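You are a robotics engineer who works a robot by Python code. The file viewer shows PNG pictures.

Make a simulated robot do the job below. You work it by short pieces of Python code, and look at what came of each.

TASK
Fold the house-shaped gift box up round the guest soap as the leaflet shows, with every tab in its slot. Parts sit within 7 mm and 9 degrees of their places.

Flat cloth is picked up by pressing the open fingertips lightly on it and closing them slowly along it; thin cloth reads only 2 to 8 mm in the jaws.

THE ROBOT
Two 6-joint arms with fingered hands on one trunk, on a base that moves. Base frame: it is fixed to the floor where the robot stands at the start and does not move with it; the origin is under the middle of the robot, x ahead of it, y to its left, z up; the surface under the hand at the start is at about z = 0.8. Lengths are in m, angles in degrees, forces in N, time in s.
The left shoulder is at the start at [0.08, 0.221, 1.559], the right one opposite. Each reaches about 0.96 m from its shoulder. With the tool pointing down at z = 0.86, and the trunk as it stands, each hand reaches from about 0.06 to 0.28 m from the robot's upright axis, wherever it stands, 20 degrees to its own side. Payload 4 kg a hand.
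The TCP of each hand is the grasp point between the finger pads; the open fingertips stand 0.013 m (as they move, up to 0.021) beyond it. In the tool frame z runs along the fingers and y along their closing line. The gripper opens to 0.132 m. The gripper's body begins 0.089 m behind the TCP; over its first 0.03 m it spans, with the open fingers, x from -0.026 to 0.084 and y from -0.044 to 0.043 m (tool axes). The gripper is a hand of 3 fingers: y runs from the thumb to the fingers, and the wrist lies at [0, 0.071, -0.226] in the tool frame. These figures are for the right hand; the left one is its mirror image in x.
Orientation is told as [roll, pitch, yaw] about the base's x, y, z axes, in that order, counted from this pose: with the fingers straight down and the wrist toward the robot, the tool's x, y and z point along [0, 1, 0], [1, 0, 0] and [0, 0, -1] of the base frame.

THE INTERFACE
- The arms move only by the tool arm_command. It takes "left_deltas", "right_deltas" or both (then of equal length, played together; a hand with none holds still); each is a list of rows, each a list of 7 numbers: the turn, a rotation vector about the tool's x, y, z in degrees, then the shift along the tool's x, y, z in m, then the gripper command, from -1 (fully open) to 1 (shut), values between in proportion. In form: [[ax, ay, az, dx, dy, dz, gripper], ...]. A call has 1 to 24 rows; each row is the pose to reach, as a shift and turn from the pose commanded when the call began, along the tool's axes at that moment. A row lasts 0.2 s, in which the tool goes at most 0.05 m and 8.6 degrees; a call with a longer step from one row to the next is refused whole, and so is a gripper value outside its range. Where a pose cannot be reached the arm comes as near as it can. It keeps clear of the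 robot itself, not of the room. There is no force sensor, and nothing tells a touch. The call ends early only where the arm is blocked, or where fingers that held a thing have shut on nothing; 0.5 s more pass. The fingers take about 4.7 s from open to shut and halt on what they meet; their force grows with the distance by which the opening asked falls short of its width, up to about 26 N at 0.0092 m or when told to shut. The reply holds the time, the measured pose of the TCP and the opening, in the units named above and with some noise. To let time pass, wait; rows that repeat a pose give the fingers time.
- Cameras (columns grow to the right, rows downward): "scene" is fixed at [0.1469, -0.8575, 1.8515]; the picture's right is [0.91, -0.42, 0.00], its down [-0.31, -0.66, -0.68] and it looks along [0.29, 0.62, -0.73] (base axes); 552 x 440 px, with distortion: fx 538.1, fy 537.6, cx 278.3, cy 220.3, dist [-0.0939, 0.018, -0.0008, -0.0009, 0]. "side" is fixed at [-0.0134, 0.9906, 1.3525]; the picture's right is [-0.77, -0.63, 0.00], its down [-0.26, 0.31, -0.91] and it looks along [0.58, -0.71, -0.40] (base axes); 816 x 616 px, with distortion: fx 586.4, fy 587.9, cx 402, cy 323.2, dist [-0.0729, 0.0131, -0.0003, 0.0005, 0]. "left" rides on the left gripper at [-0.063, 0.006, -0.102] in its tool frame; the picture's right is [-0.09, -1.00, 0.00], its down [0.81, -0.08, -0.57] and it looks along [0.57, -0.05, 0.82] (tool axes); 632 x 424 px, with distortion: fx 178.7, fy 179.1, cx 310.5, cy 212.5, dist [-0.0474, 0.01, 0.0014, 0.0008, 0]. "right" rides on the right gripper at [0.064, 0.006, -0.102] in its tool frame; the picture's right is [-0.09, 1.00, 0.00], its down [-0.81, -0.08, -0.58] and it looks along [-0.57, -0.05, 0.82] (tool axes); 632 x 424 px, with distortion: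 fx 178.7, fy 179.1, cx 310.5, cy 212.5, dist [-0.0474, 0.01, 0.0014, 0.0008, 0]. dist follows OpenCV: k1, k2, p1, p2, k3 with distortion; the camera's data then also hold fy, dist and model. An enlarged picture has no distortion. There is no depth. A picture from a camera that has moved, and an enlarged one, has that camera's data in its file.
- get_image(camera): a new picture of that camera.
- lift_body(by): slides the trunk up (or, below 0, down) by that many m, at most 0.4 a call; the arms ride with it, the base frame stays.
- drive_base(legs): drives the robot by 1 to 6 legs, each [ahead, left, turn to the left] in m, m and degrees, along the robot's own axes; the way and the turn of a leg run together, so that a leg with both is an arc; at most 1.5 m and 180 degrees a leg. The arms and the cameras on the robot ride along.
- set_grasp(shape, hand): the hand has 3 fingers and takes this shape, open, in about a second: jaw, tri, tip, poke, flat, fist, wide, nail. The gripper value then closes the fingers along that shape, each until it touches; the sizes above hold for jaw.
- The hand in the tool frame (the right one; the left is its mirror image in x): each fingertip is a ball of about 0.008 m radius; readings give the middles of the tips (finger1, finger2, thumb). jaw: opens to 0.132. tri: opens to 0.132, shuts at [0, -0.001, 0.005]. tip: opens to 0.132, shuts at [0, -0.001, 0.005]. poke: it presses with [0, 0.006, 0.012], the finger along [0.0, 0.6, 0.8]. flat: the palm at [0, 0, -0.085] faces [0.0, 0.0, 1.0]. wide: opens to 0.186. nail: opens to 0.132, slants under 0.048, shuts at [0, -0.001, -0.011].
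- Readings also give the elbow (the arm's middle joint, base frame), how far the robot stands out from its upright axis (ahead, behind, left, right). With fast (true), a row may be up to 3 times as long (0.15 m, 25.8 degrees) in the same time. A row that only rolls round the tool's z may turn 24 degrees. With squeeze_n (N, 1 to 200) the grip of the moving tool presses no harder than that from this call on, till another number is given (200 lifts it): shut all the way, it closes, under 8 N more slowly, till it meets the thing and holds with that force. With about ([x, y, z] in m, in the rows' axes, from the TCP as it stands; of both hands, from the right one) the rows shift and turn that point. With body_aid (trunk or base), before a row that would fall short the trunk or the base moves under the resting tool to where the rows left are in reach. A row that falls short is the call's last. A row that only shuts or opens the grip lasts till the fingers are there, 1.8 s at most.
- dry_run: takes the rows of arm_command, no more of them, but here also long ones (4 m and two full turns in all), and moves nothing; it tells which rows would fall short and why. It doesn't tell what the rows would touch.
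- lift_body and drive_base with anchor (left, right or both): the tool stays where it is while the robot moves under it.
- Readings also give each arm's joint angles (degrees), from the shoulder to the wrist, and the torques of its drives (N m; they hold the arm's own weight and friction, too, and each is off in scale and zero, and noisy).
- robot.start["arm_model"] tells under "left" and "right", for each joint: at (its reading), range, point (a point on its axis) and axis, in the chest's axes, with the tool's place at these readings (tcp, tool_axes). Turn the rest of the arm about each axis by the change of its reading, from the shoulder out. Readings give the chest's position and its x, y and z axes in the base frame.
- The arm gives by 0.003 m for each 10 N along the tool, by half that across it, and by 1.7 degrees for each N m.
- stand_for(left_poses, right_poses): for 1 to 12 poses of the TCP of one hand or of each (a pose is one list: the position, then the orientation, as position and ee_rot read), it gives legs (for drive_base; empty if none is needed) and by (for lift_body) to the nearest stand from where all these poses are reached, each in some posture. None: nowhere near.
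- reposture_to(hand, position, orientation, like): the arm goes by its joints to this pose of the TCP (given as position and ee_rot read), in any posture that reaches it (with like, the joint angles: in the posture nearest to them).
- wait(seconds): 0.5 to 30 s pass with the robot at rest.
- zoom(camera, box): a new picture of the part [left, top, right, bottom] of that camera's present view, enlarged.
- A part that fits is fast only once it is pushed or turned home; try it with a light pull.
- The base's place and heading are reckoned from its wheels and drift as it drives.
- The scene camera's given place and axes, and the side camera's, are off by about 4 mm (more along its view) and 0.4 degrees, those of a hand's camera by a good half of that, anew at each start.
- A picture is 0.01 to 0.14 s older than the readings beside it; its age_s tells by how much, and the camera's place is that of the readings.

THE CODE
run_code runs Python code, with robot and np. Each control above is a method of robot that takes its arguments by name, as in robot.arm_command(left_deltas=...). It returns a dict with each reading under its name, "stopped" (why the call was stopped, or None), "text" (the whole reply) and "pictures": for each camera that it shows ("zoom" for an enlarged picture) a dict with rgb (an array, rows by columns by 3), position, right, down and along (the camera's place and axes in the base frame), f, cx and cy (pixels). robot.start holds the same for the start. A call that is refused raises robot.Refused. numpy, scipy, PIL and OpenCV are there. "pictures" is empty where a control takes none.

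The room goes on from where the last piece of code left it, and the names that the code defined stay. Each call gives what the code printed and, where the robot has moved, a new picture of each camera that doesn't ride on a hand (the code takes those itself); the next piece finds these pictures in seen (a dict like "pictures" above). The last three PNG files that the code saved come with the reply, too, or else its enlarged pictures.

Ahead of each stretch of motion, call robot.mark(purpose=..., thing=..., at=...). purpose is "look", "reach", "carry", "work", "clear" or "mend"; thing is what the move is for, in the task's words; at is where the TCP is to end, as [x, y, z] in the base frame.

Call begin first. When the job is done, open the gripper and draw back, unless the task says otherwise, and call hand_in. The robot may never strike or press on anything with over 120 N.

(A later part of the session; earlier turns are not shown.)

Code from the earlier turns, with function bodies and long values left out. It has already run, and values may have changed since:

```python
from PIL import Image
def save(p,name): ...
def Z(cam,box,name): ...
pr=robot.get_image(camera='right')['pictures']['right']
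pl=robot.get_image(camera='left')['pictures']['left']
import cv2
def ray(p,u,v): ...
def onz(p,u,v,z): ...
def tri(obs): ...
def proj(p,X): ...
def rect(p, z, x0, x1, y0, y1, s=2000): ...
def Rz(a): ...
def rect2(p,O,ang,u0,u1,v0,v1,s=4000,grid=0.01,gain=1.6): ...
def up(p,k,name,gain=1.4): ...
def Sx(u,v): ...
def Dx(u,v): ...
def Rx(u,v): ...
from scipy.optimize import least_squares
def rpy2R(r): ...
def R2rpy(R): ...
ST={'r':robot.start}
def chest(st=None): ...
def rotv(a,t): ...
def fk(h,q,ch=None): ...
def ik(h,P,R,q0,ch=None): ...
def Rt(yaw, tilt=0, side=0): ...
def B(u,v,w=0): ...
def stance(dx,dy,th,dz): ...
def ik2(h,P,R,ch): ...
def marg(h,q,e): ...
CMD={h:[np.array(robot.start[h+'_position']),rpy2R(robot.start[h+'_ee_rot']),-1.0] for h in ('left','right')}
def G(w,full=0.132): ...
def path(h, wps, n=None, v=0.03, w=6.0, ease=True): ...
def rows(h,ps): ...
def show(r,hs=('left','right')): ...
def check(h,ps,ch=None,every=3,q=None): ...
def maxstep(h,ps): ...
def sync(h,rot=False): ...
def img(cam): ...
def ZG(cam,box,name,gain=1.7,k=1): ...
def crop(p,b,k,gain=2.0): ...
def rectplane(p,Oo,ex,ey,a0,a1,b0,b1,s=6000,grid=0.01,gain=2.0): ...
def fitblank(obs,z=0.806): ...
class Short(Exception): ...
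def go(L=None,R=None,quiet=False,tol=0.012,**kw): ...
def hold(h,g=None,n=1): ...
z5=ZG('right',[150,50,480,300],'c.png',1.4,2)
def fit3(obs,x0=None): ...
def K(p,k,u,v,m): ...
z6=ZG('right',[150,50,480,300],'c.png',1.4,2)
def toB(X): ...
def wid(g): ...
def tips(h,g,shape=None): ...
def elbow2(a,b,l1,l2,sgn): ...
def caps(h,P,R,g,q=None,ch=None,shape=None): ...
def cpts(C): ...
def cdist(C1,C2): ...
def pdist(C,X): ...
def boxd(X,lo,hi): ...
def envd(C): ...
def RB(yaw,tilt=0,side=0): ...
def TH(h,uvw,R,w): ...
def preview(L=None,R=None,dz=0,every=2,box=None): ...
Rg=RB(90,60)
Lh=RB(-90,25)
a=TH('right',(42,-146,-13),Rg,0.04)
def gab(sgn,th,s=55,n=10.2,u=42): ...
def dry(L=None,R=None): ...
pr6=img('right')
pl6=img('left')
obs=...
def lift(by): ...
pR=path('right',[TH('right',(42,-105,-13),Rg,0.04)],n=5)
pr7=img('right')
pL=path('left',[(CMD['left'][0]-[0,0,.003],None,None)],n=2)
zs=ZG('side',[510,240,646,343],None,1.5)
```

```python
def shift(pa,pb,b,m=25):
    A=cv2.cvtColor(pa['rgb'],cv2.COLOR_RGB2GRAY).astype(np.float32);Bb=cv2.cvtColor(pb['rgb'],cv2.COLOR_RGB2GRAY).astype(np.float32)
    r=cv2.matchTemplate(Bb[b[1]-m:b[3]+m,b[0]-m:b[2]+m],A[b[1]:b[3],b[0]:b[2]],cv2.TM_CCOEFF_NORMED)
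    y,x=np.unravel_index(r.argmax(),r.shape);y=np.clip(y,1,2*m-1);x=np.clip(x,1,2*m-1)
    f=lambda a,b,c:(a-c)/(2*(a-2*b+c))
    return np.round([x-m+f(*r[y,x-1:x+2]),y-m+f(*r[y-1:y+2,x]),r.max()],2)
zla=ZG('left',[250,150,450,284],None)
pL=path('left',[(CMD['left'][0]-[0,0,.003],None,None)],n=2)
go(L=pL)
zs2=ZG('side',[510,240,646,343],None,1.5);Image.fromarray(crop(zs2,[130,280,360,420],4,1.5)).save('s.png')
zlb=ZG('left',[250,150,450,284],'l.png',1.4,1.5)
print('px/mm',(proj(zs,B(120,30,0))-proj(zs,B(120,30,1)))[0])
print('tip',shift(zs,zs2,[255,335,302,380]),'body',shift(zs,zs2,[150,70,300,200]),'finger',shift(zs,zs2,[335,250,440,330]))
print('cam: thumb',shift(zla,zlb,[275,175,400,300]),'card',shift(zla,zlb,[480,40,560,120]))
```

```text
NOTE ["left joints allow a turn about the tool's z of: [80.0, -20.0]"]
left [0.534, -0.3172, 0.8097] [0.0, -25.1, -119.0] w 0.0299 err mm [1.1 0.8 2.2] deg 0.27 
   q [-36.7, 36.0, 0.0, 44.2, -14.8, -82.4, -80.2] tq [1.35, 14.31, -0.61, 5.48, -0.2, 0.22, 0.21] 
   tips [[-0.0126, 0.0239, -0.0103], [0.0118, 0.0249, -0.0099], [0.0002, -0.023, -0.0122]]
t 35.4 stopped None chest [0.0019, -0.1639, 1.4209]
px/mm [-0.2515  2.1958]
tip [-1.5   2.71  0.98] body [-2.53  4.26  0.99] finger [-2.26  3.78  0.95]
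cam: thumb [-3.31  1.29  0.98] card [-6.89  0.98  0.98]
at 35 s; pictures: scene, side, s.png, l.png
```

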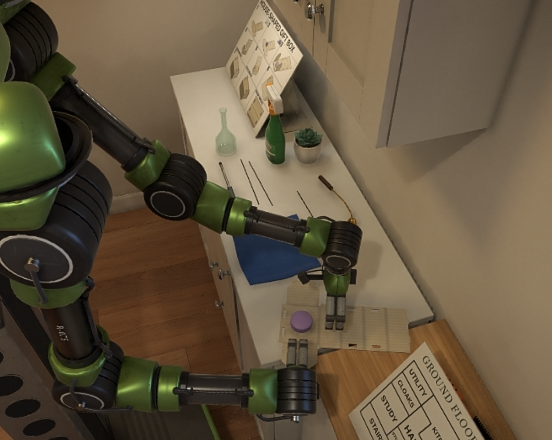

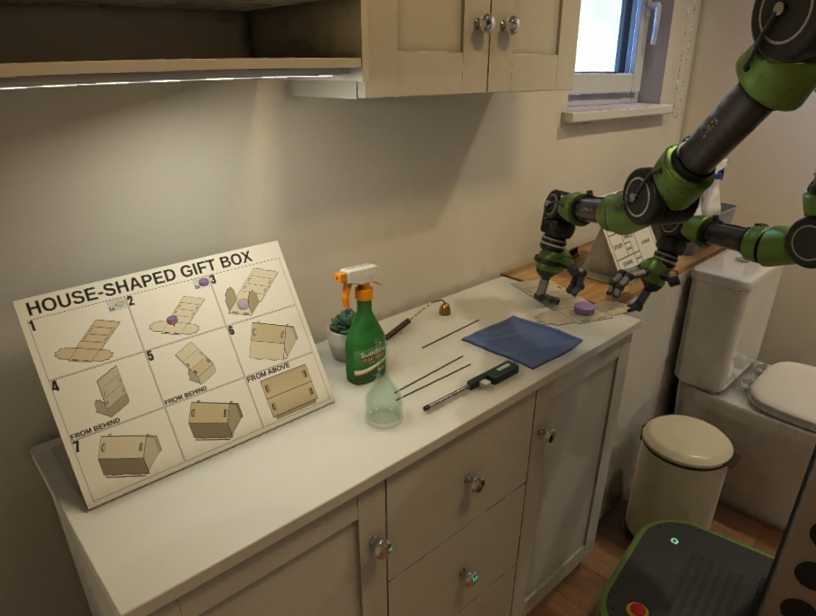

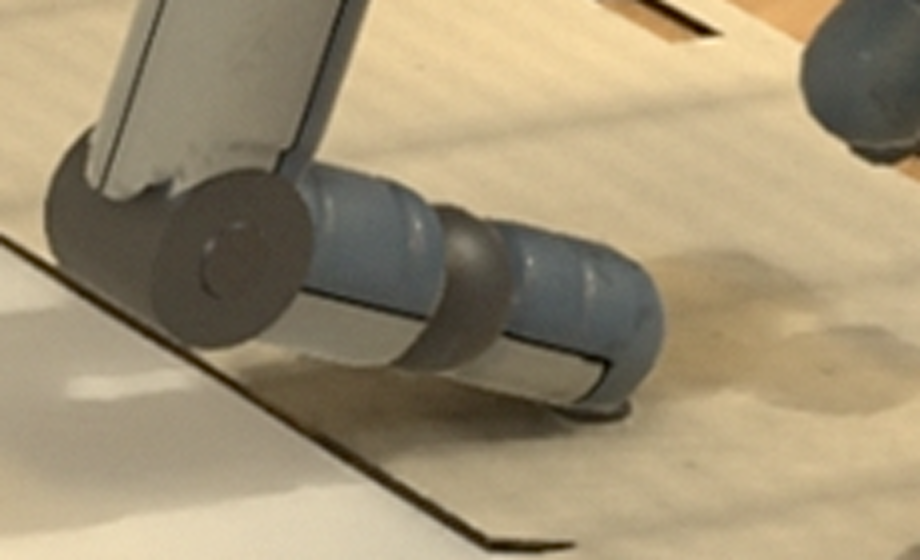

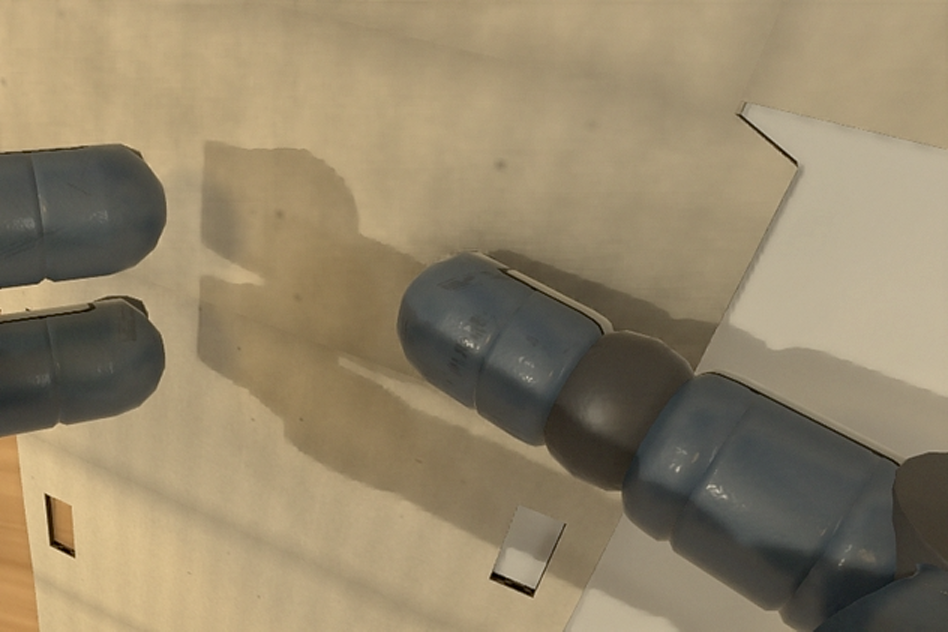

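```python
def sil(p,C,r,n=48):
    d=C-np.array(p['position']);D=np.linalg.norm(d);e=d/D;a=np.cross(e,[.3,.5,.8]);a/=np.linalg.norm(a);b=np.cross(e,a)
    t=np.linspace(0,2*np.pi,n)[:,None];rr=r*np.sqrt(1-r*r/D/D)
    return proj(p,C-e*r*r/D+rr*(np.cos(t)*a+np.sin(t)*b))
CAMT={'right':(np.array([0.064,0.006,-0.102]),),'left':(np.array([-0.063,0.006,-0.102]),)}
def camR(p): return np.array([p['right'],p['down'],p['along']]).T
for h,p in (('right',pr),('left',pl)):
    R_=rpy2R(robot.start[h+'_ee_rot']);CAMT[h]=(R_.T@(p['position']-np.array(robot.start[h+'_position'])),R_.T@camR(p));print(CAMT[h])
def toolcam(h,p,off=(0,0,0)):
    q=dict(p);q['position']=CAMT[h][0]+off;q['right'],q['down'],q['along']=CAMT[h][1].T;return q
def tipview(h,p,T,k,half,off=(0,0,0),gain=2.5):
    q=toolcam(h,p,off);out=[]
    for t,r in zip(T,(.008,.008,.0088)):
        c=proj(q,np.array(t))[0].astype(int);b=[c[0]-half,c[1]-half,c[0]+half,c[1]+half]
        pad=cv2.copyMakeBorder(p['rgb'],half,half,half,half,0);im=crop({'rgb':pad},[x+half for x in b],k,gain)
        for u,v in sil(q,np.array(t),r): cv2.circle(im,(int((u+.5-b[0])*k),int((v+.5-b[1])*k)),1,(255,0,0),-1)
        out.append(cv2.resize(im,(300,300)))
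    return np.hstack(out)
zr_=ZG('right',[230,140,400,254],None)
SETS={'right':[(pr,robot.start['right_fingertips'],6,25),(zr_,ST['r']['right_fingertips'],2,75)],'left':[(pl,robot.start['left_fingertips'],6,25),(zla,[[-0.012,0.0244,-0.0101],[0.012,0.0244,-0.0101],[0,-0.0242,-0.012]],2,75)]}
Image.fromarray(np.vstack([tipview(h,*s) for h in SETS for s in SETS[h]])).save('cal.png')
```

```text
(array([ 0.0637,  0.0052, -0.102 ]), array([[-0.092 , -0.8151, -0.5721],
       [ 0.9958, -0.0749, -0.0535],
       [ 0.0007, -0.5744,  0.8185]]))
(array([-0.0628,  0.005 , -0.1004]), array([[-0.09  ,  0.816 ,  0.571 ],
       [-0.996 , -0.0745, -0.0503],
       [ 0.0015, -0.5731,  0.8194]]))
at 35 s; pictures: cal.png
```

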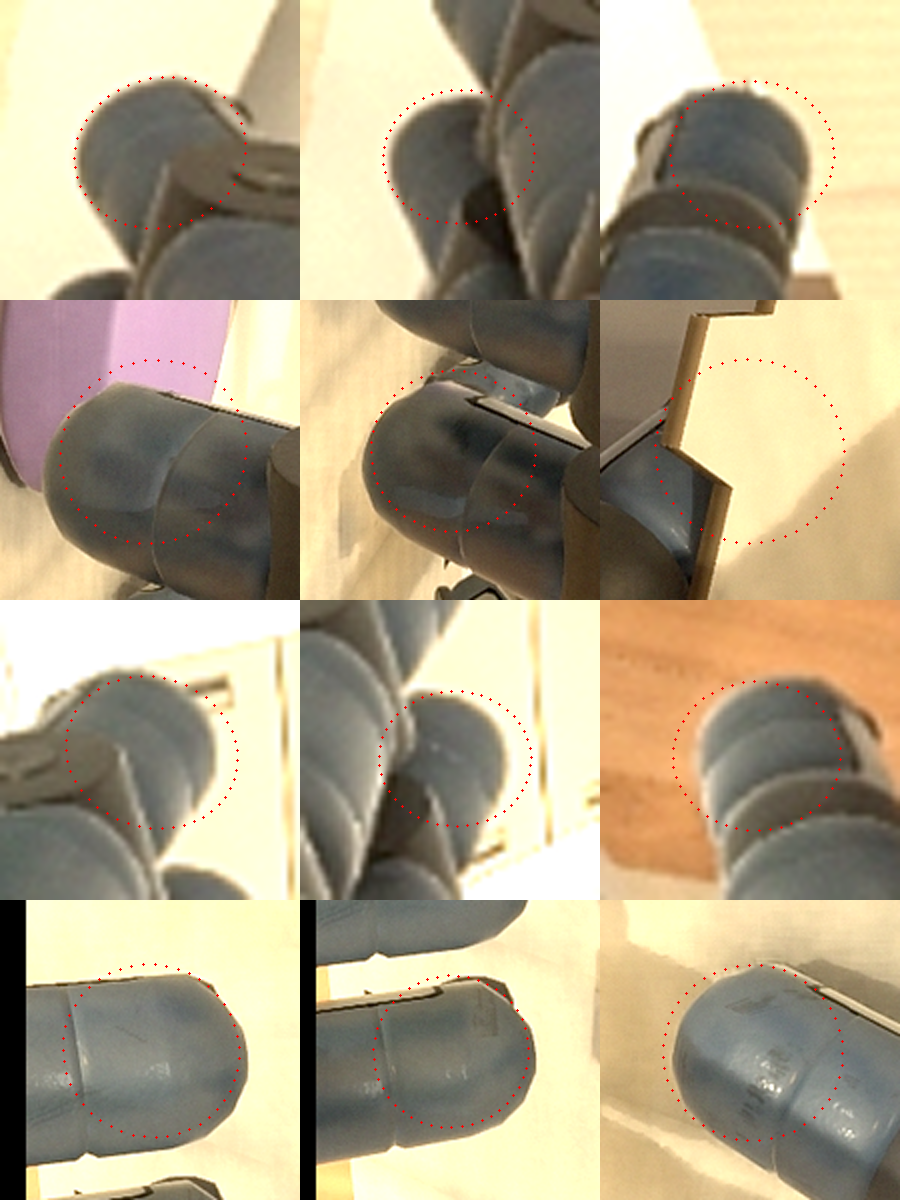

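```python
meas={'right':[[(0.2,0),(1,1),(-3.8,0.8)],[(-7,10),(-3,6),None]],'left':[[(-4,-1.5),(-4.5,0),(4,-1)],[(1,6),(1,5),(4,3)]]}
OFF={}
for h in meas:
    def f(o):
        e=[]
        for (p,T,_,_),ms in zip(SETS[h],meas[h]):
            for t,m in zip(T,ms):
                if m is not None: e+=list((proj(toolcam(h,p,o),np.array(t))[0]-proj(toolcam(h,p),np.array(t))[0]-m)/p['f']*120)
        return e
    s=least_squares(f,np.zeros(3),x_scale=1e-3);print(h,s.x*1000,s.fun.round(1))
    nominal=np.array([0.064,0.006,-0.102]) if h=='right' else np.array([-0.063,0.006,-0.102])
    OFF[h]=s.x+CAMT[h][0]-nominal;print(OFF[h]*1000)
def cor(h,p):
    q=dict(p);Rtool=camR(p)@CAMT[h][1].T;q['position']=np.array(p['position'])+Rtool@OFF[h];return q
c5,c6,cl6=cor('right',z5),cor('right',z6),cor('left',pl6)
print(fit3([K(c5,2,524,169,(0,-50)),K(c5,2,851,336,(0,50)),K(c5,2,170,217,(47.5,-130.5)),K(c5,2,317,112,(9.2,-98.5)),K(c5,2,285,397,(85.8,-98.5)),K(c5,2,959,432,(9.2,98.5)),K(c5,2,541,828,(289,57.6))])[:2])
print(fit3([K(c6,2,477,175,(0,-50)),K(c6,2,932,405,(0,50)),K(c6,2,173,94,(9.2,-98.5)),K(c6,2,171,477,(85.8,-98.5)),K(c6,2,862,708,(85.8,98.5)),K(c6,2,613,798,(162.8,47.7))])[:2])
print(fit3([K(cl6,1.5,476,9,(0,-50)),K(cl6,1.5,829,30,(9.2,98.5)),K(cl6,1.5,842,161,(47.5,130.5)),K(cl6,1.5,702,228,(85.8,98.5)),K(cl6,1.5,541,418,(289,57.6)),K(cl6,1.5,441,377,(289,-57.6))])[:2])
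print(toB(CMD['right'][0]+Rg@tips('right',CMD['right'][2])[0]),toB(CMD['left'][0]+Lh@tips('left',CMD['left'][2])[0]))
```

```text
right [-0.6753  1.2979  2.6981] [ 0.2  0.6 -0.5  0.3 -0.   0.5  0.5 -1.2 -0.2 -0.1]
[-0.9533  0.52    2.6775]
left [2.1097 0.2409 3.7912] [ 0.2  0.6  1.   0.3  0.1  1.1 -0.9 -1.3 -0.8 -0.3  0.7 -0. ]
[ 2.2757 -0.7442  5.3725]
(array([ 0.4278, -0.2612,  0.8032]), np.float64(-29.24164363629773))
(array([ 0.4285, -0.2617,  0.8029]), np.float64(-29.339307355291258))
(array([ 0.4289, -0.2622,  0.8026]), np.float64(-29.396741109378656))
[  42. -105.  -13.] [120.   30.    2.3]
at 35 s; pictures: none, as the robot has not moved
```

```python
O=np.array([0.4285,-0.2617,0.8028]);ang=-29.33
NOM={'right':np.array([0.0637,0.0057,-0.102]),'left':np.array([-0.063,0.0057,-0.102])}
def tcp_now(h):
    p=img(h);Rtool=camR(p)@CAMT[h][1].T;return np.array(p['position'])-Rtool@NOM[h]
for h in CMD: print(h,(tcp_now(h)-CMD[h][0])*1000)
CMD['left'][0]=CMD['left'][0]+np.array([.7,0,1.2])/1000
CMD['right'][0]=CMD['right'][0]+np.array([.7,-1.0,0])/1000
def ZC(h,box,name=None,gain=1.4,k=1.5): return cor(h,ZG(h,box,name,gain,k))
def arc(h,sgn,t0,t1,R,w,n=None,step=9,**kw):
    m=max(1,int(abs(t1-t0)/5));wps=[TH(h,gab(sgn,t,**kw),R,w) for t in np.linspace(t0,t1,m+1)[1:]]
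    return path(h,wps,n=n or max(3,int(abs(t1-t0)/step*1.25)))
pR=arc('right',-1,0,92,Rg,0.04,n=14)
pL=[(CMD['left'][0]-[0,0,.0015],CMD['left'][1],CMD['left'][2])]*14
robot.mark(purpose='work',thing='gift box right gable',at=pR[-1][0].tolist())
dry(pL,pR);go(pL,pR)
pl7=cor('left',img('left'));up(pl7,1.5,'l.png',1.3)
zs=ZG('side',[510,240,646,343],'s.png',1.5)
zc=ZG('scene',[255,275,347,348],'c.png',1.5,1.5)
```

```text
left [0.3046 1.5274 1.6662]
right [ 0.5206 -2.2659  1.4465]
NOTE ["left joints allow a turn about the tool's z of: [80.0, -20.0]", "right joints allow a turn about the tool's z of: [40.0, -60.0]"]
left [0.5341, -0.3175, 0.8101] [0.1, -24.9, -119.0] w 0.0297 err mm [0.5 0.5 2.9] deg 0.32 
   q [-36.7, 36.2, 0.0, 43.9, -15.1, -82.2, -80.0] tq [1.37, 10.5, -1.09, 3.48, -0.44, 0.39, 0.25] 
   tips [[-0.0126, 0.0239, -0.0103], [0.0118, 0.0249, -0.0099], [-0.0001, -0.0241, -0.0115]]
right [0.4423, -0.3224, 0.8842] [0.0, -60.1, 60.9] w 0.0398 err mm [ 0.5  1.3 -0.6] deg 0.18 
   q [15.6, -13.5, 0.0, 111.6, 19.5, -92.9, -74.5] tq [-0.53, 4.21, -1.21, 8.39, 0.6, 0.12, 0.13] 
   tips [[0.0125, 0.0286, 0.005], [-0.012, 0.0281, 0.0055], [0.0002, -0.0286, 0.0043]]
t 38.5 stopped None chest [0.0004, -0.1644, 1.4211]
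at 39 s; pictures: scene, side, l.png, s.png, c.png
```

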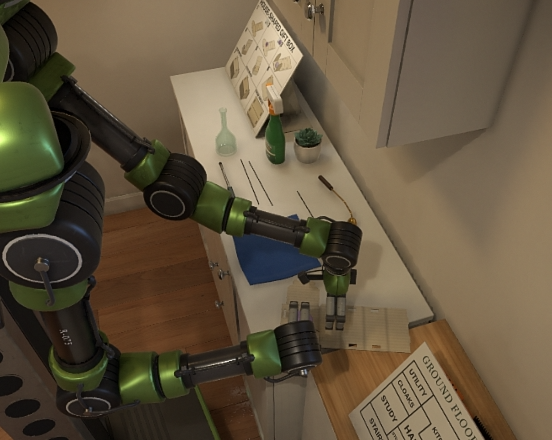

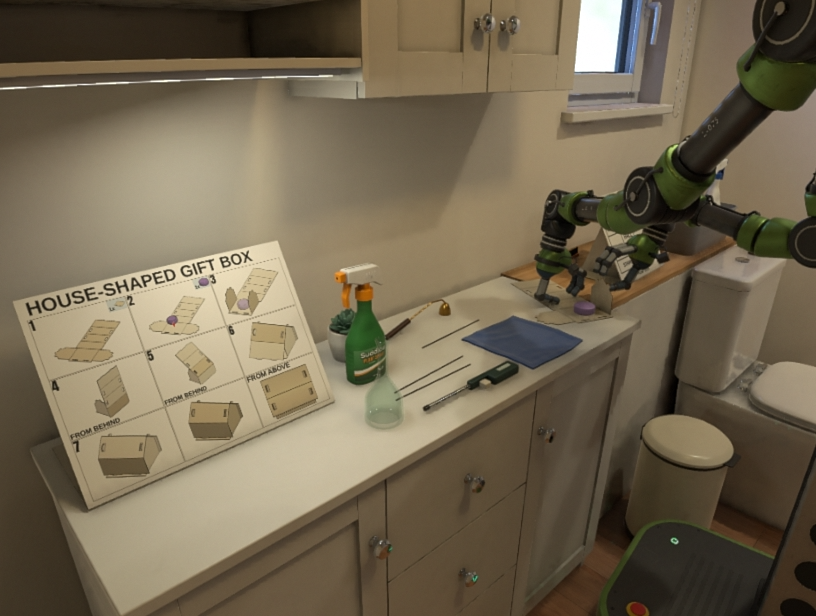

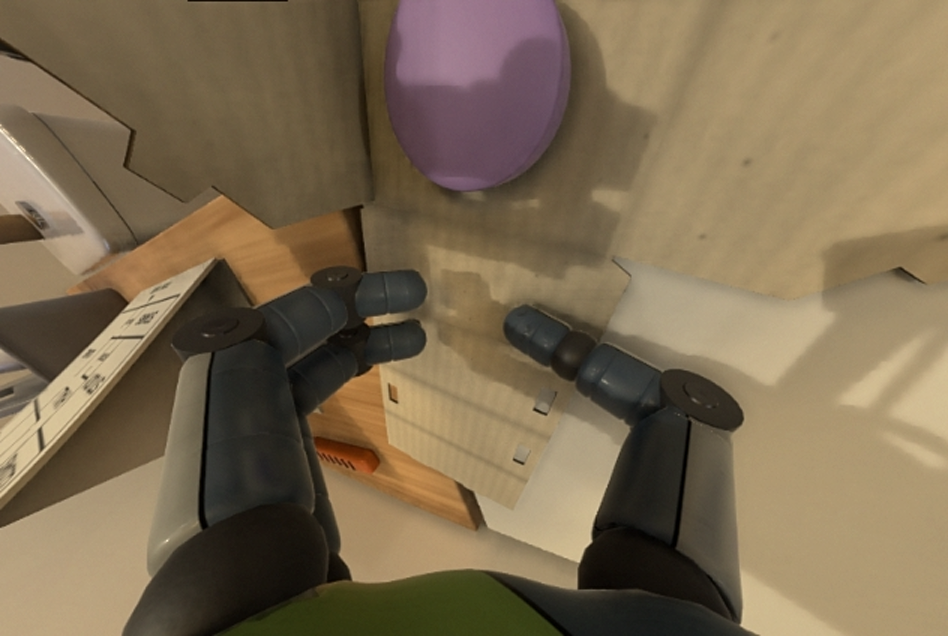

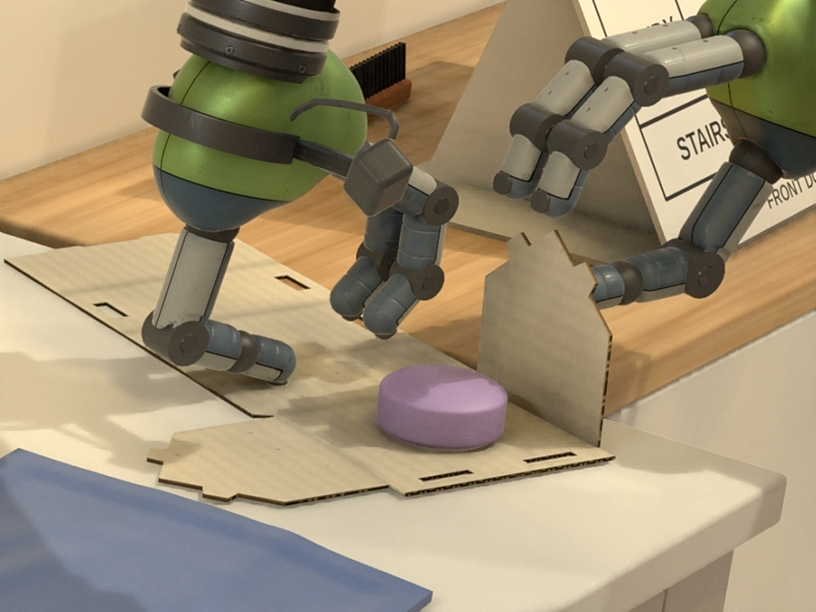

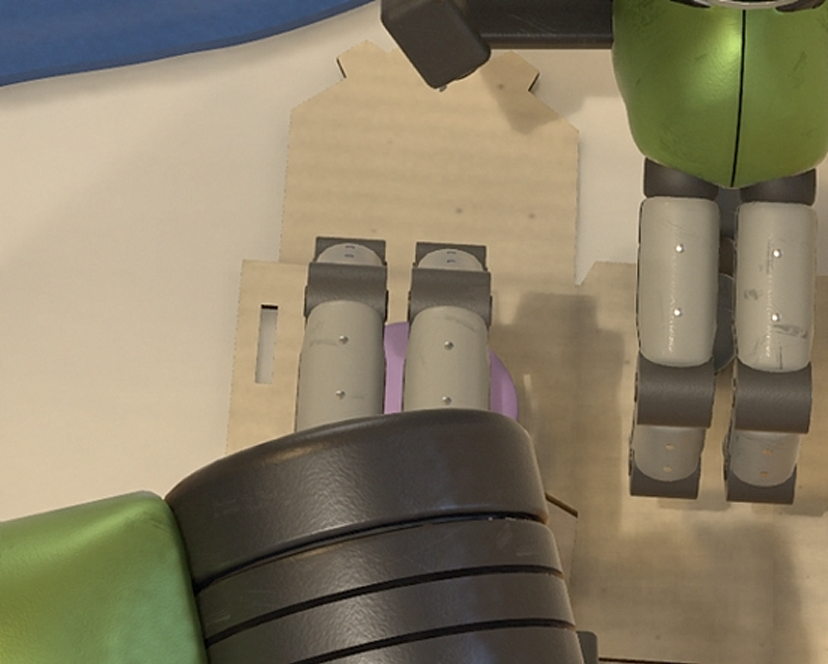

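```python
g1=ZC('right',[150,90,400,257],'g1.png',1.6,1.5)
pR=arc('right',-1,92,66,Rg,0.04,n=4)
go(R=pR)
g2=ZC('right',[150,90,400,257],'g2.png',1.6,1.5)
zs3=ZG('side',[510,240,646,343],'s.png',1.5)
```

```text
NOTE ["right joints allow a turn about the tool's z of: [40.0, -50.0]"]
right [0.4305, -0.3427, 0.8765] [0.0, -60.3, 60.9] w 0.0398 err mm [0.1 1.4 0.9] deg 0.34 
   q [20.2, -14.2, 0.0, 110.7, 19.9, -92.9, -79.4] tq [0.36, 2.91, -1.23, 7.92, 0.34, 0.06, -0.02] 
   tips [[0.0125, 0.0286, 0.005], [-0.012, 0.0281, 0.0055], [0.0002, -0.0286, 0.0043]]
t 39.8 stopped None chest [0.0002, -0.1645, 1.4211]
at 40 s; pictures: scene, side, g1.png, g2.png, s.png
```

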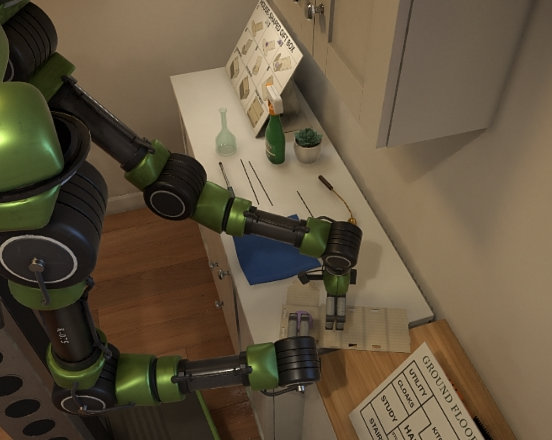

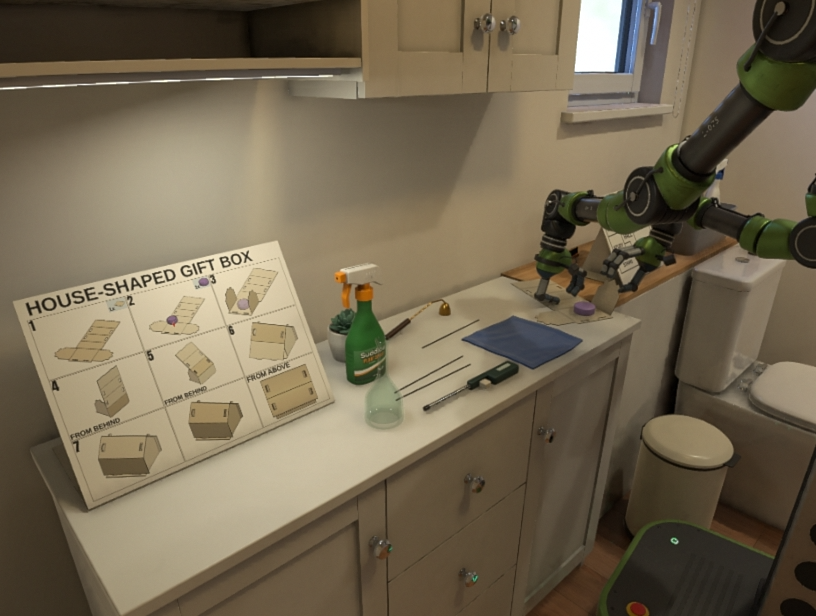

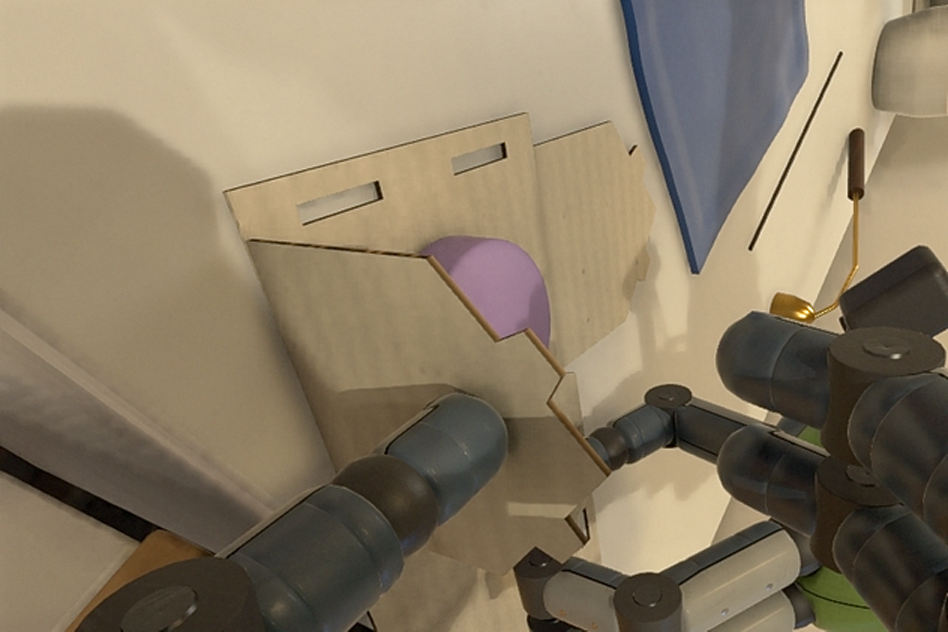

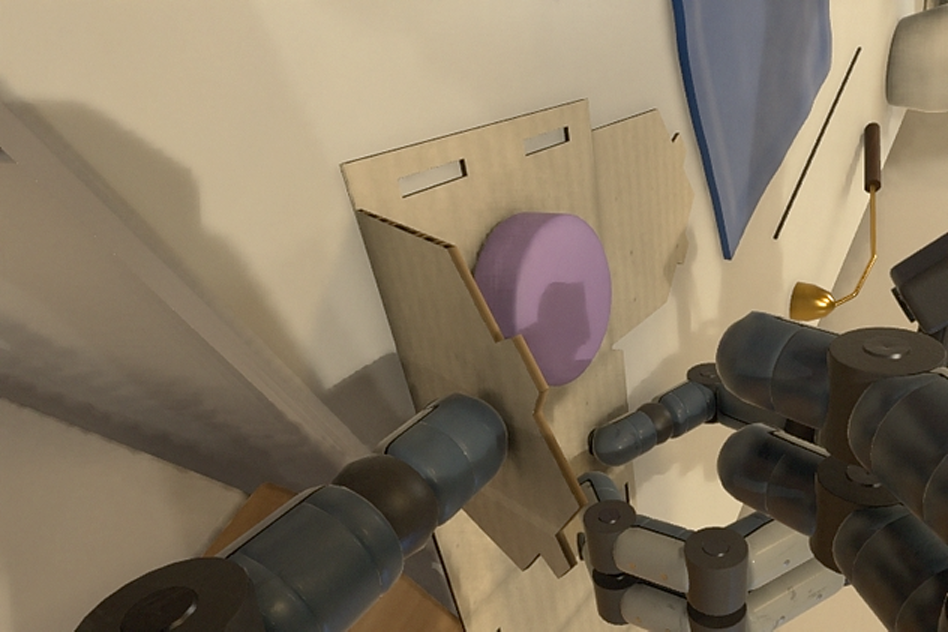

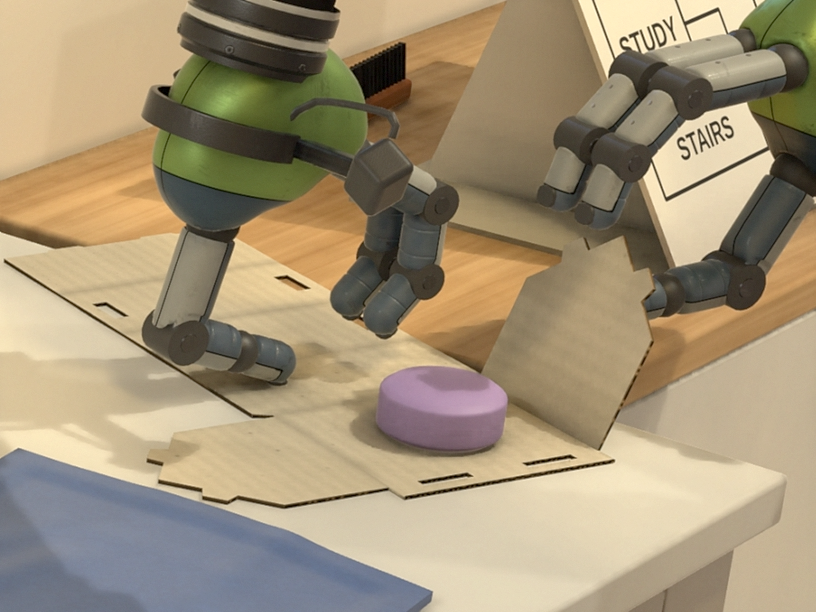

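```python
T2=0.75
def gpt(sgn,th,u,s,n=0):   # n: +0.75 outer face, -0.75 inner face
    t=np.radians(th);return np.array([u,sgn*(50+s*np.cos(t)+n*np.sin(t)),-T2+s*np.sin(t)-n*np.cos(t)])
GO=[(9.2,0),(9.2,48.5),(23,60),(20.3,67),(27.7,73),(34,69.3),(47.5,80.5),(61,69.3),(67.3,73),(74.7,67),(72,60),(85.8,48.5),(85.8,0)]
LS=[49.8,51.7,51.7,48.7]
def spt(c,i,s,v,n=0):   # strip panel i, distance s from its near crease
    p=np.array([87,-T2]);a=0
    for j in range(i+1):
        a+=np.radians(c[j]);d=np.array([np.cos(a),np.sin(a)]);p=p+d*(LS[j] if j<i else s)
    p=p+n*np.array([np.sin(a),-np.cos(a)]);return np.array([p[0],v,p[1]])
def W(m,o=None,a=None): return (O if o is None else o)+np.array(m)@Rz(ang if a is None else a).T/1000
def fitm(obs,x0,fixz=True):
    # obs: (p,u,v,func(params)->uvw)
    def f(x):
        e=[proj(p,W(m(x[4:]) if callable(m) else list(m)+[0]*(3-len(m)),x[:3]/1000,x[3]))[0]-[u,v] for p,u,v,m in obs]
        return np.r_[np.concatenate(e),(x[2]-O[2]*1000)*(1.0 if fixz else 0.01)]
    s=least_squares(f,np.r_[O*1000,ang,x0]);print('dO',toB(s.x[:3]/1000).round(1),'ang',s.x[3].round(2),'par',s.x[4:].round(1),'res',np.abs(s.fun).max().round(1));return s.x
gR=lambda u,s,n=T2:(lambda x:gpt(-1,x[0],u,s,n))
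fitm([K(g1,1.5,224,191,(0,-50)),K(g1,1.5,528,113,(0,50)),K(g1,1.5,610,122,(9.2,98.5)),K(g1,1.5,427,259,gR(9.2,48.5)),K(g1,1.5,497,342,gR(23,60)),K(g1,1.5,607,477,gR(47.5,80.5)),K(g1,1.5,547,403,gR(34,69.3)),K(g1,1.5,499,574,gR(85.8,48.5))],[90])
fitm([K(g2,1.5,341,165,(0,-50)),K(g2,1.5,587,100,(0,50)),K(g2,1.5,656,110,(9.2,98.5)),K(g2,1.5,447,249,gR(9.2,48.5)),K(g2,1.5,497,343,gR(23,60)),K(g2,1.5,579,508,gR(47.5,80.5)),K(g2,1.5,533,414,gR(34,69.3)),K(g2,1.5,524,571,gR(85.8,48.5))],[70])
for z_,pp in ((zs,[(405,494),(614,457),(286,502),(553,231),(609,336),(485,276),(5,260)]),(zs3,[(405,496),(613,461),(286,504),(622,237),(649,343),(527,281),(5,260)])):
    fitm([(z_,*uv,m) for uv,m in zip(pp,[(0,50),(0,-50),(9.2,98.5),gR(47.5,80.5,-T2),gR(9.2,48.5,-T2),gR(85.8,48.5,-T2),(289,57.6)])],[80])
```

```text
dO [ 0.6 -1.8  2. ] ang -29.47 par [93.] res 4.1
dO [-0.5 -3.1  0.5] ang -29.49 par [68.] res 1.5
dO [ 5.4 -6.1  2.7] ang -29.38 par [92.2] res 2.7
dO [ 3.  -4.3  2.5] ang -29.63 par [67.4] res 2.5
at 40 s; pictures: none, as the robot has not moved
```

```python
pR=arc('right',-1,66,120,Rg,0.04,n=7)
dry(R=pR);go(R=pR,quiet=True)
g1=ZC('right',[150,90,400,257],'g1.png',1.6,1.5)
pR=arc('right',-1,120,76,Rg,0.04,n=6)
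go(R=pR)
g2=ZC('right',[150,90,400,257],'g2.png',1.6,1.5)
zs4=ZG('side',[510,240,646,343],'s.png',1.5)
```

```text
NOTE ["right joints allow a turn about the tool's z of: [50.0, -90.0]"]
NOTE ["right joints allow a turn about the tool's z of: [40.0, -50.0]"]
right [0.4363, -0.3374, 0.8815] [0.0, -60.2, 60.9] w 0.0399 err mm [ 1.8 -0.7  1.1] deg 0.25 
   q [18.6, -13.8, 0.0, 111.3, 19.8, -93.4, -77.5] tq [0.16, 3.48, -1.01, 8.29, 0.34, 0.0, 0.07] 
   tips [[0.0125, 0.0286, 0.005], [-0.012, 0.0281, 0.0055], [0.0002, -0.0286, 0.0043]]
t 43.4 stopped None chest [0.0002, -0.1646, 1.4211]
at 43 s; pictures: scene, side, g1.png, g2.png, s.png
```

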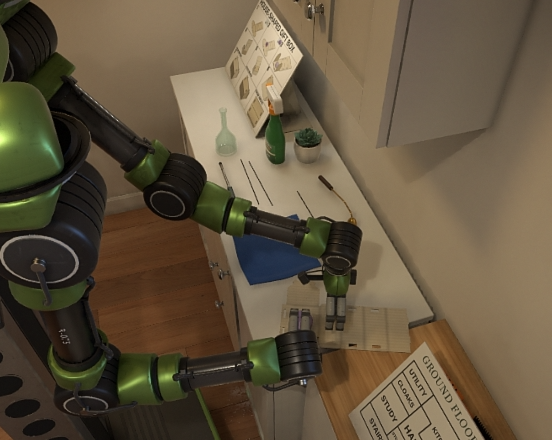

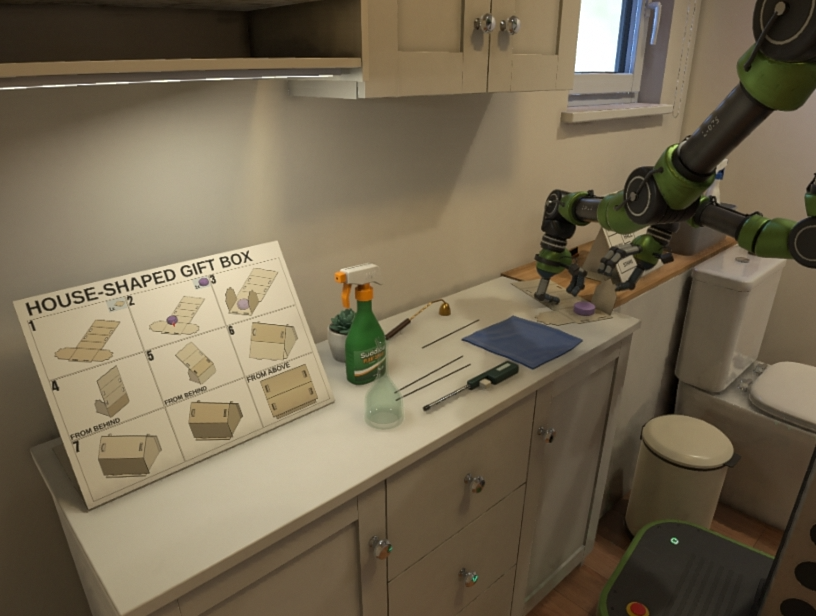

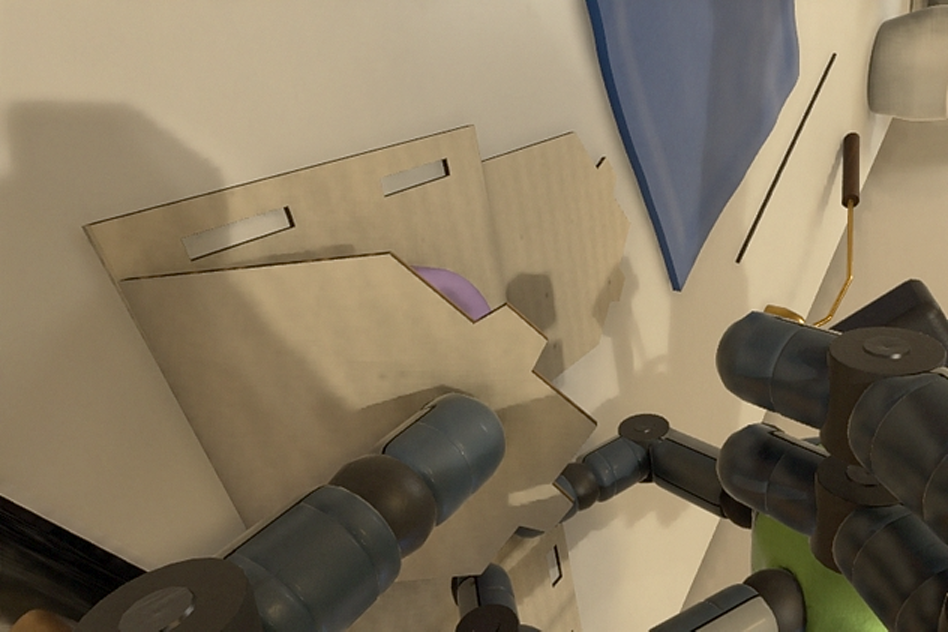

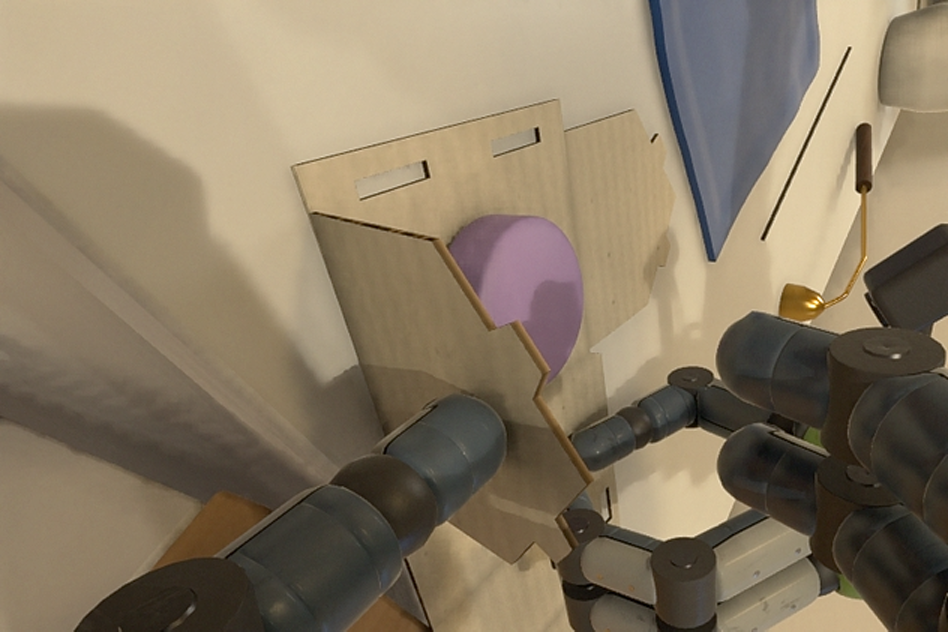

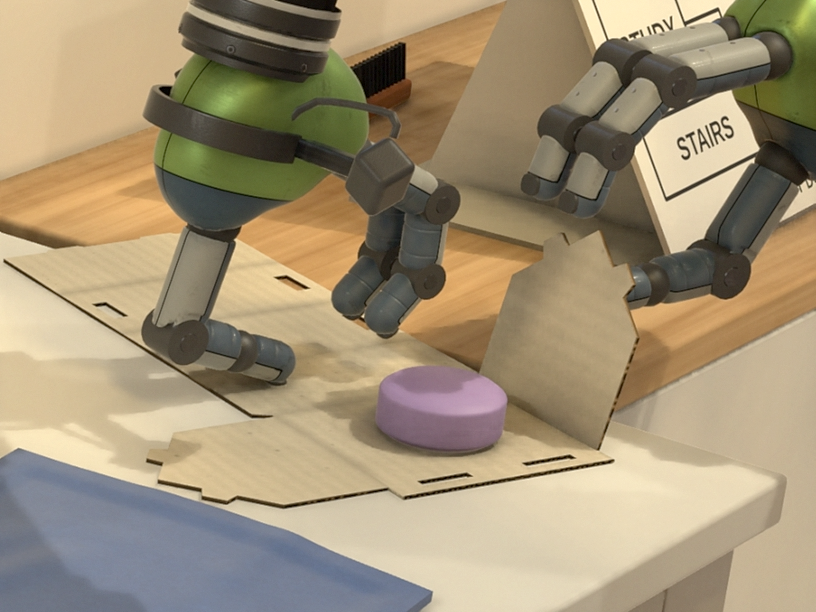

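```python
fitm([K(g1,1.5,83,227,(0,-50)),K(g1,1.5,473,126,(0,50)),K(g1,1.5,572,133,(9.2,98.5)),K(g1,1.5,389,254,gR(9.2,48.5)),K(g1,1.5,474,322,gR(23,60)),K(g1,1.5,595,424,gR(47.5,80.5)),K(g1,1.5,532,372,gR(34,69.3))],[120])
x=fitm([K(g2,1.5,292,166,(0,-50)),K(g2,1.5,559,100,(0,50)),K(g2,1.5,633,111,(9.2,98.5)),K(g2,1.5,433,241,gR(9.2,48.5)),K(g2,1.5,491,331,gR(23,60)),K(g2,1.5,587,486,gR(47.5,80.5)),K(g2,1.5,533,399,gR(34,69.3)),K(g2,1.5,511,564,gR(85.8,48.5))],[70])
fitm([(zs4,*uv,m) for uv,m in zip([(405,496),(613,461),(286,504),(597,231),(634,339),(512,276),(5,260)],[(0,50),(0,-50),(9.2,98.5),gR(47.5,80.5,-T2),gR(9.2,48.5,-T2),gR(85.8,48.5,-T2),(289,57.6)])],[80])
print(shift(zs2,zs3,[520,445,620,475]),shift(zs2,zs4,[520,445,620,475]),shift(zs2,zs,[520,445,620,475]))
```

```text
dO [ 0.  -1.8  2.5] ang -29.54 par [123.3] res 2.5
dO [ 1.  -2.9  1.1] ang -29.54 par [77.6] res 1.7
dO [ 3.  -4.2  2.7] ang -29.58 par [77.1] res 2.7
[-1.19 -0.14  0.89] [-1.76 -0.06  0.86] [ 0.1  -2.91  0.79]
at 43 s; pictures: none, as the robot has not moved
```

```python
pR=arc('right',-1,76,42,Rg,0.04,n=5)
go(R=pR)
g2=ZC('right',[150,90,400,257],'g2.png',1.6,1.5)
zs5=ZG('side',[510,240,646,343],'s.png',1.5)
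```

```text
NOTE ["right joints allow a turn about the tool's z of: [40.0, -60.0]"]
right [0.423, -0.3583, 0.8586] [-0.1, -60.2, 60.9] w 0.0399 err mm [ 0.5 -0.3 -0.1] deg 0.22 
   q [23.4, -14.5, 0.0, 108.1, 20.1, -91.4, -83.4] tq [0.27, 3.08, -0.83, 7.85, 0.3, -0.08, 0.03] 
   tips [[0.0125, 0.0286, 0.005], [-0.012, 0.0281, 0.0055], [0.0002, -0.0286, 0.0043]]
t 45.0 stopped None chest [0.0001, -0.1643, 1.4211]
at 45 s; pictures: scene, side, g2.png, s.png
```

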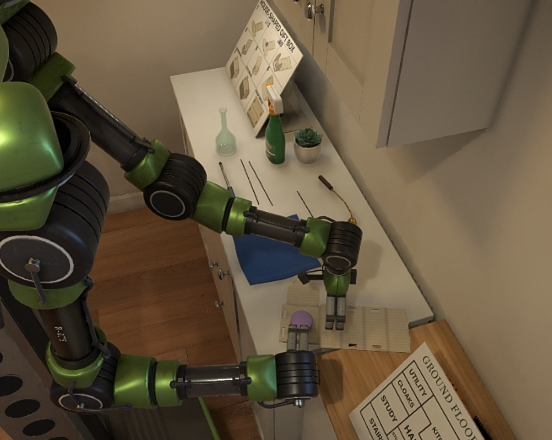

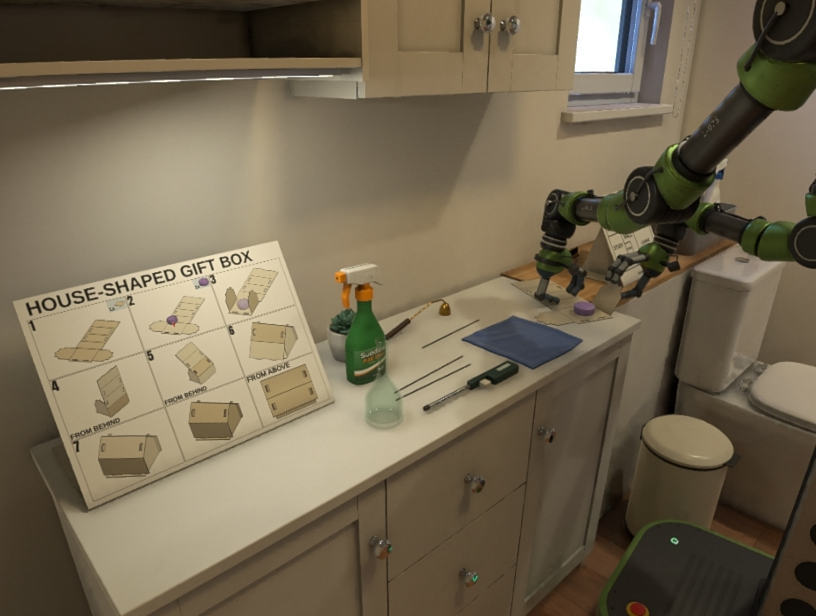

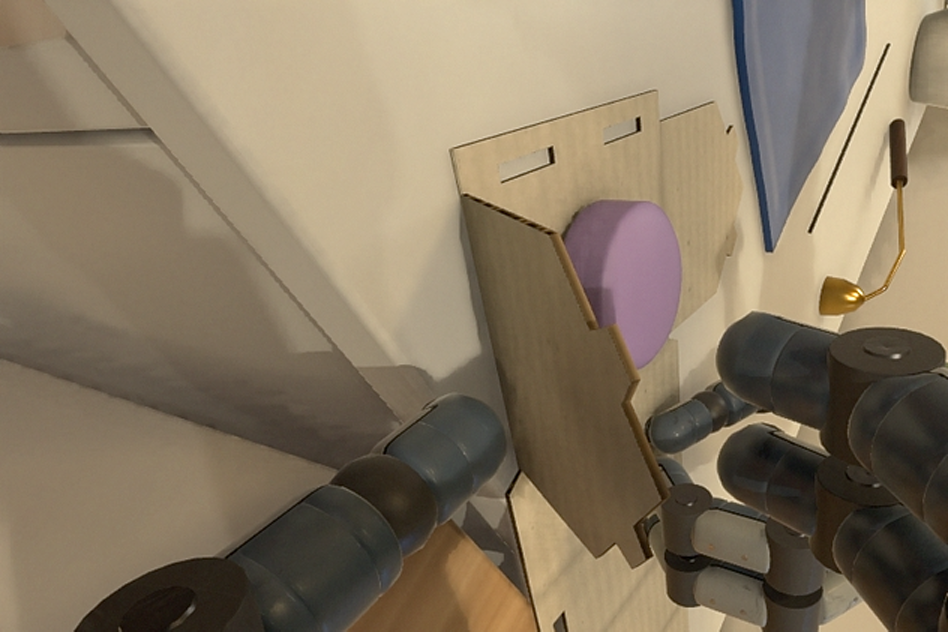

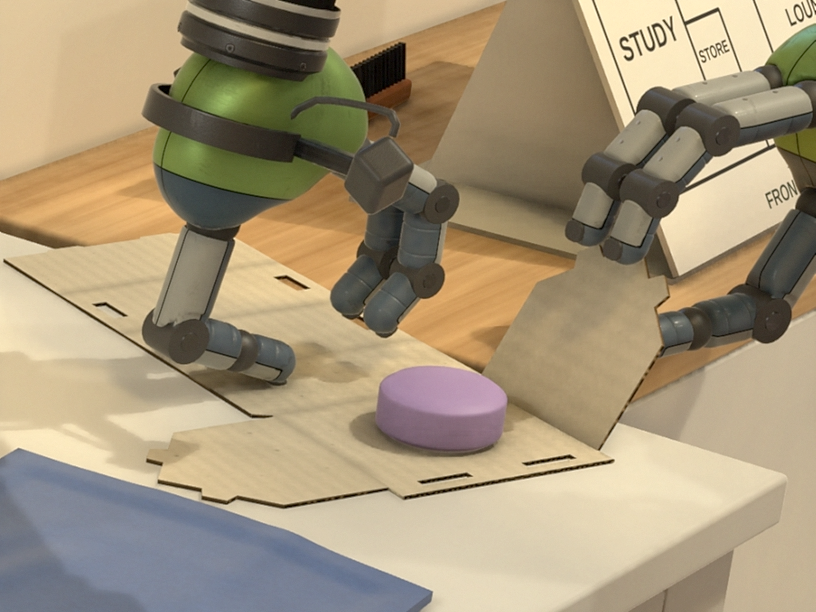

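```python
x=fitm([K(g2,1.5,450,150,(0,-50)),K(g2,1.5,657,91,(0,50)),K(g2,1.5,714,102,(9.2,98.5)),K(g2,1.5,551,236,gR(9.2,48.5)),K(g2,1.5,590,330,gR(23,60)),K(g2,1.5,661,503,gR(47.5,80.5)),K(g2,1.5,622,403,gR(34,69.3)),K(g2,1.5,596,559,gR(85.8,48.5))],[70])
fitm([(zs5,*uv,m) for uv,m in zip([(405,496),(613,461),(286,504),(660,348),(537,287),(5,260)],[(0,50),(0,-50),(9.2,98.5),gR(9.2,48.5,-T2),gR(85.8,48.5,-T2),(289,57.6)])],[80])
```

```text
dO [ 0.6 -2.8  0.6] ang -29.51 par [60.5] res 2.0
dO [ 4.4 -5.3  1.6] ang -29.59 par [59.1] res 2.5
at 45 s; pictures: none, as the robot has not moved
```

```python
def soapmask(p):
    a=p['rgb'].astype(float);return ((a[...,2]>a[...,1]*1.08)&(a[...,0]>a[...,1]*1.15)&(a[...,0]>35)).astype(np.uint8)
def soapfit(ps,o=None,a=None,free=True):
    cs=[]
    for p in ps:
        m=cv2.morphologyEx(soapmask(p),cv2.MORPH_OPEN,np.ones((3,3)));c=max(cv2.findContours(m,cv2.RETR_EXTERNAL,cv2.CHAIN_APPROX_NONE)[0],key=cv2.contourArea)[:,0,:].astype(float);cs.append(c)
    D=np.array([[np.cos(t),np.sin(t)] for t in np.linspace(0,2*np.pi,24,endpoint=False)]);t=np.linspace(0,2*np.pi,90)
    def f(x):
        r,hh=(x[2],x[3]) if free else (24.5,19)
        pts=np.vstack([np.c_[x[0]+rr*np.cos(t),x[1]+rr*np.sin(t),0*t+z] for rr,z in ((r-2,0),(r,2),(r,hh-2),(r-2,hh))])
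        return np.concatenate([(proj(p,W(pts,o,a))@D.T).max(0)-(c@D.T).max(0)-.5 for p,c in zip(ps,cs)])
    s=least_squares(f,[47,0,25,19.] if free else [47,0.],loss='soft_l1');return s.x.round(1),np.abs(s.fun).max().round(1)
o6,a6,_=fit3([K(c6,2,477,175,(0,-50)),K(c6,2,932,405,(0,50)),K(c6,2,173,94,(9.2,-98.5)),K(c6,2,171,477,(85.8,-98.5)),K(c6,2,862,708,(85.8,98.5)),K(c6,2,613,798,(162.8,47.7))])
print(soapfit([c6],o6,a6))
O=x[:3]/1000;O[2]=0.8028;O[:2]=(O[:2]*2+np.array([0.4285,-0.2617]))/3;ang=-29.5;Rg=RB(90,60)
pR=arc('right',-1,42,136,Rg,0.04,n=11)
preview(R=pR,every=5)
```

```text
(array([50.1, -0.3, 25.6, 15.6]), np.float64(3.3))
0 L[ 42. -15. -81. -80.] e0 R[109.  20. -92. -82.] e0 LR(47, fingp, fing) L((-5.5), thumb, counter) R((26.4), thumb, counter) sign108
5 L[ 42. -15. -81. -80.] e0 R[112.  19. -93. -74.] e0 LR(39, fingp, fing) L((-5.5), thumb, counter) R((45.0), thumb, counter) sign124
10 L[ 42. -15. -81. -80.] e0 R[109.  18. -90. -68.] e0 LR(12, cam, fing) L((-5.5), thumb, counter) R((34.9), thumb, counter) sign134
at 45 s; pictures: none, as the robot has not moved
```

```python
def reframe(p,o,a):
    # picture re-expressed so that a blank seen at (o,a) lies at the present (O,ang)
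    q=dict(p);Rr=Rz(ang-a);q['position']=O+Rr@(np.array(p['position'])-o)
    for k_ in ('right','down','along'): q[k_]=Rr@np.array(p[k_])
    return q
ol,al,_=fit3([K(cl6,1.5,476,9,(0,-50)),K(cl6,1.5,829,30,(9.2,98.5)),K(cl6,1.5,842,161,(47.5,130.5)),K(cl6,1.5,702,228,(85.8,98.5)),K(cl6,1.5,541,418,(289,57.6)),K(cl6,1.5,441,377,(289,-57.6))])
sf=soapfit([reframe(c6,o6,a6),reframe(cl6,ol,al)]);print(sf)
su,sv,sr,sh=sf[0];lim=180-np.degrees(np.arctan2(sh+.75,50+sv-sr))-1;print('limit',lim)
top=min(136,lim-6)
pR=arc('right',-1,42,top,Rg,0.04,n=11)
dry(R=pR);go(R=pR,quiet=True)
g1=ZC('right',[130,90,400,270],'g1.png',1.6,1.5)
ST['r']=robot.wait(seconds=4)
pR=arc('right',-1,top,58,Rg,0.04,n=9)
go(R=pR)
g2=ZC('right',[150,90,400,257],'g2.png',1.6,1.5)
zs6=ZG('side',[510,240,646,343],'s.png',1.5)
```

```text
(array([47.6, -1.3, 24.1, 20.6]), np.float64(4.5))
limit 138.04573881753174
NOTE ["right joints allow a turn about the tool's z of: [50.0, -90.0]"]
NOTE ["right joints allow a turn about the tool's z of: [40.0, -50.0]"]
right [0.4265, -0.3492, 0.8698] [0.2, -60.4, 60.1] w 0.0404 err mm [-0.   2.  -0.9] deg 0.47 
   q [21.6, -14.7, 0.0, 110.2, 20.0, -92.4, -80.5] tq [0.54, 3.96, -1.19, 7.76, 0.3, 0.08, 0.04] 
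   tips [[0.0125, 0.0286, 0.005], [-0.012, 0.0281, 0.0055], [0.0002, -0.0286, 0.0043]]
t 53.9 stopped None chest [0.0003, -0.1645, 1.4211]
at 54 s; pictures: scene, side, g1.png, g2.png, s.png
```

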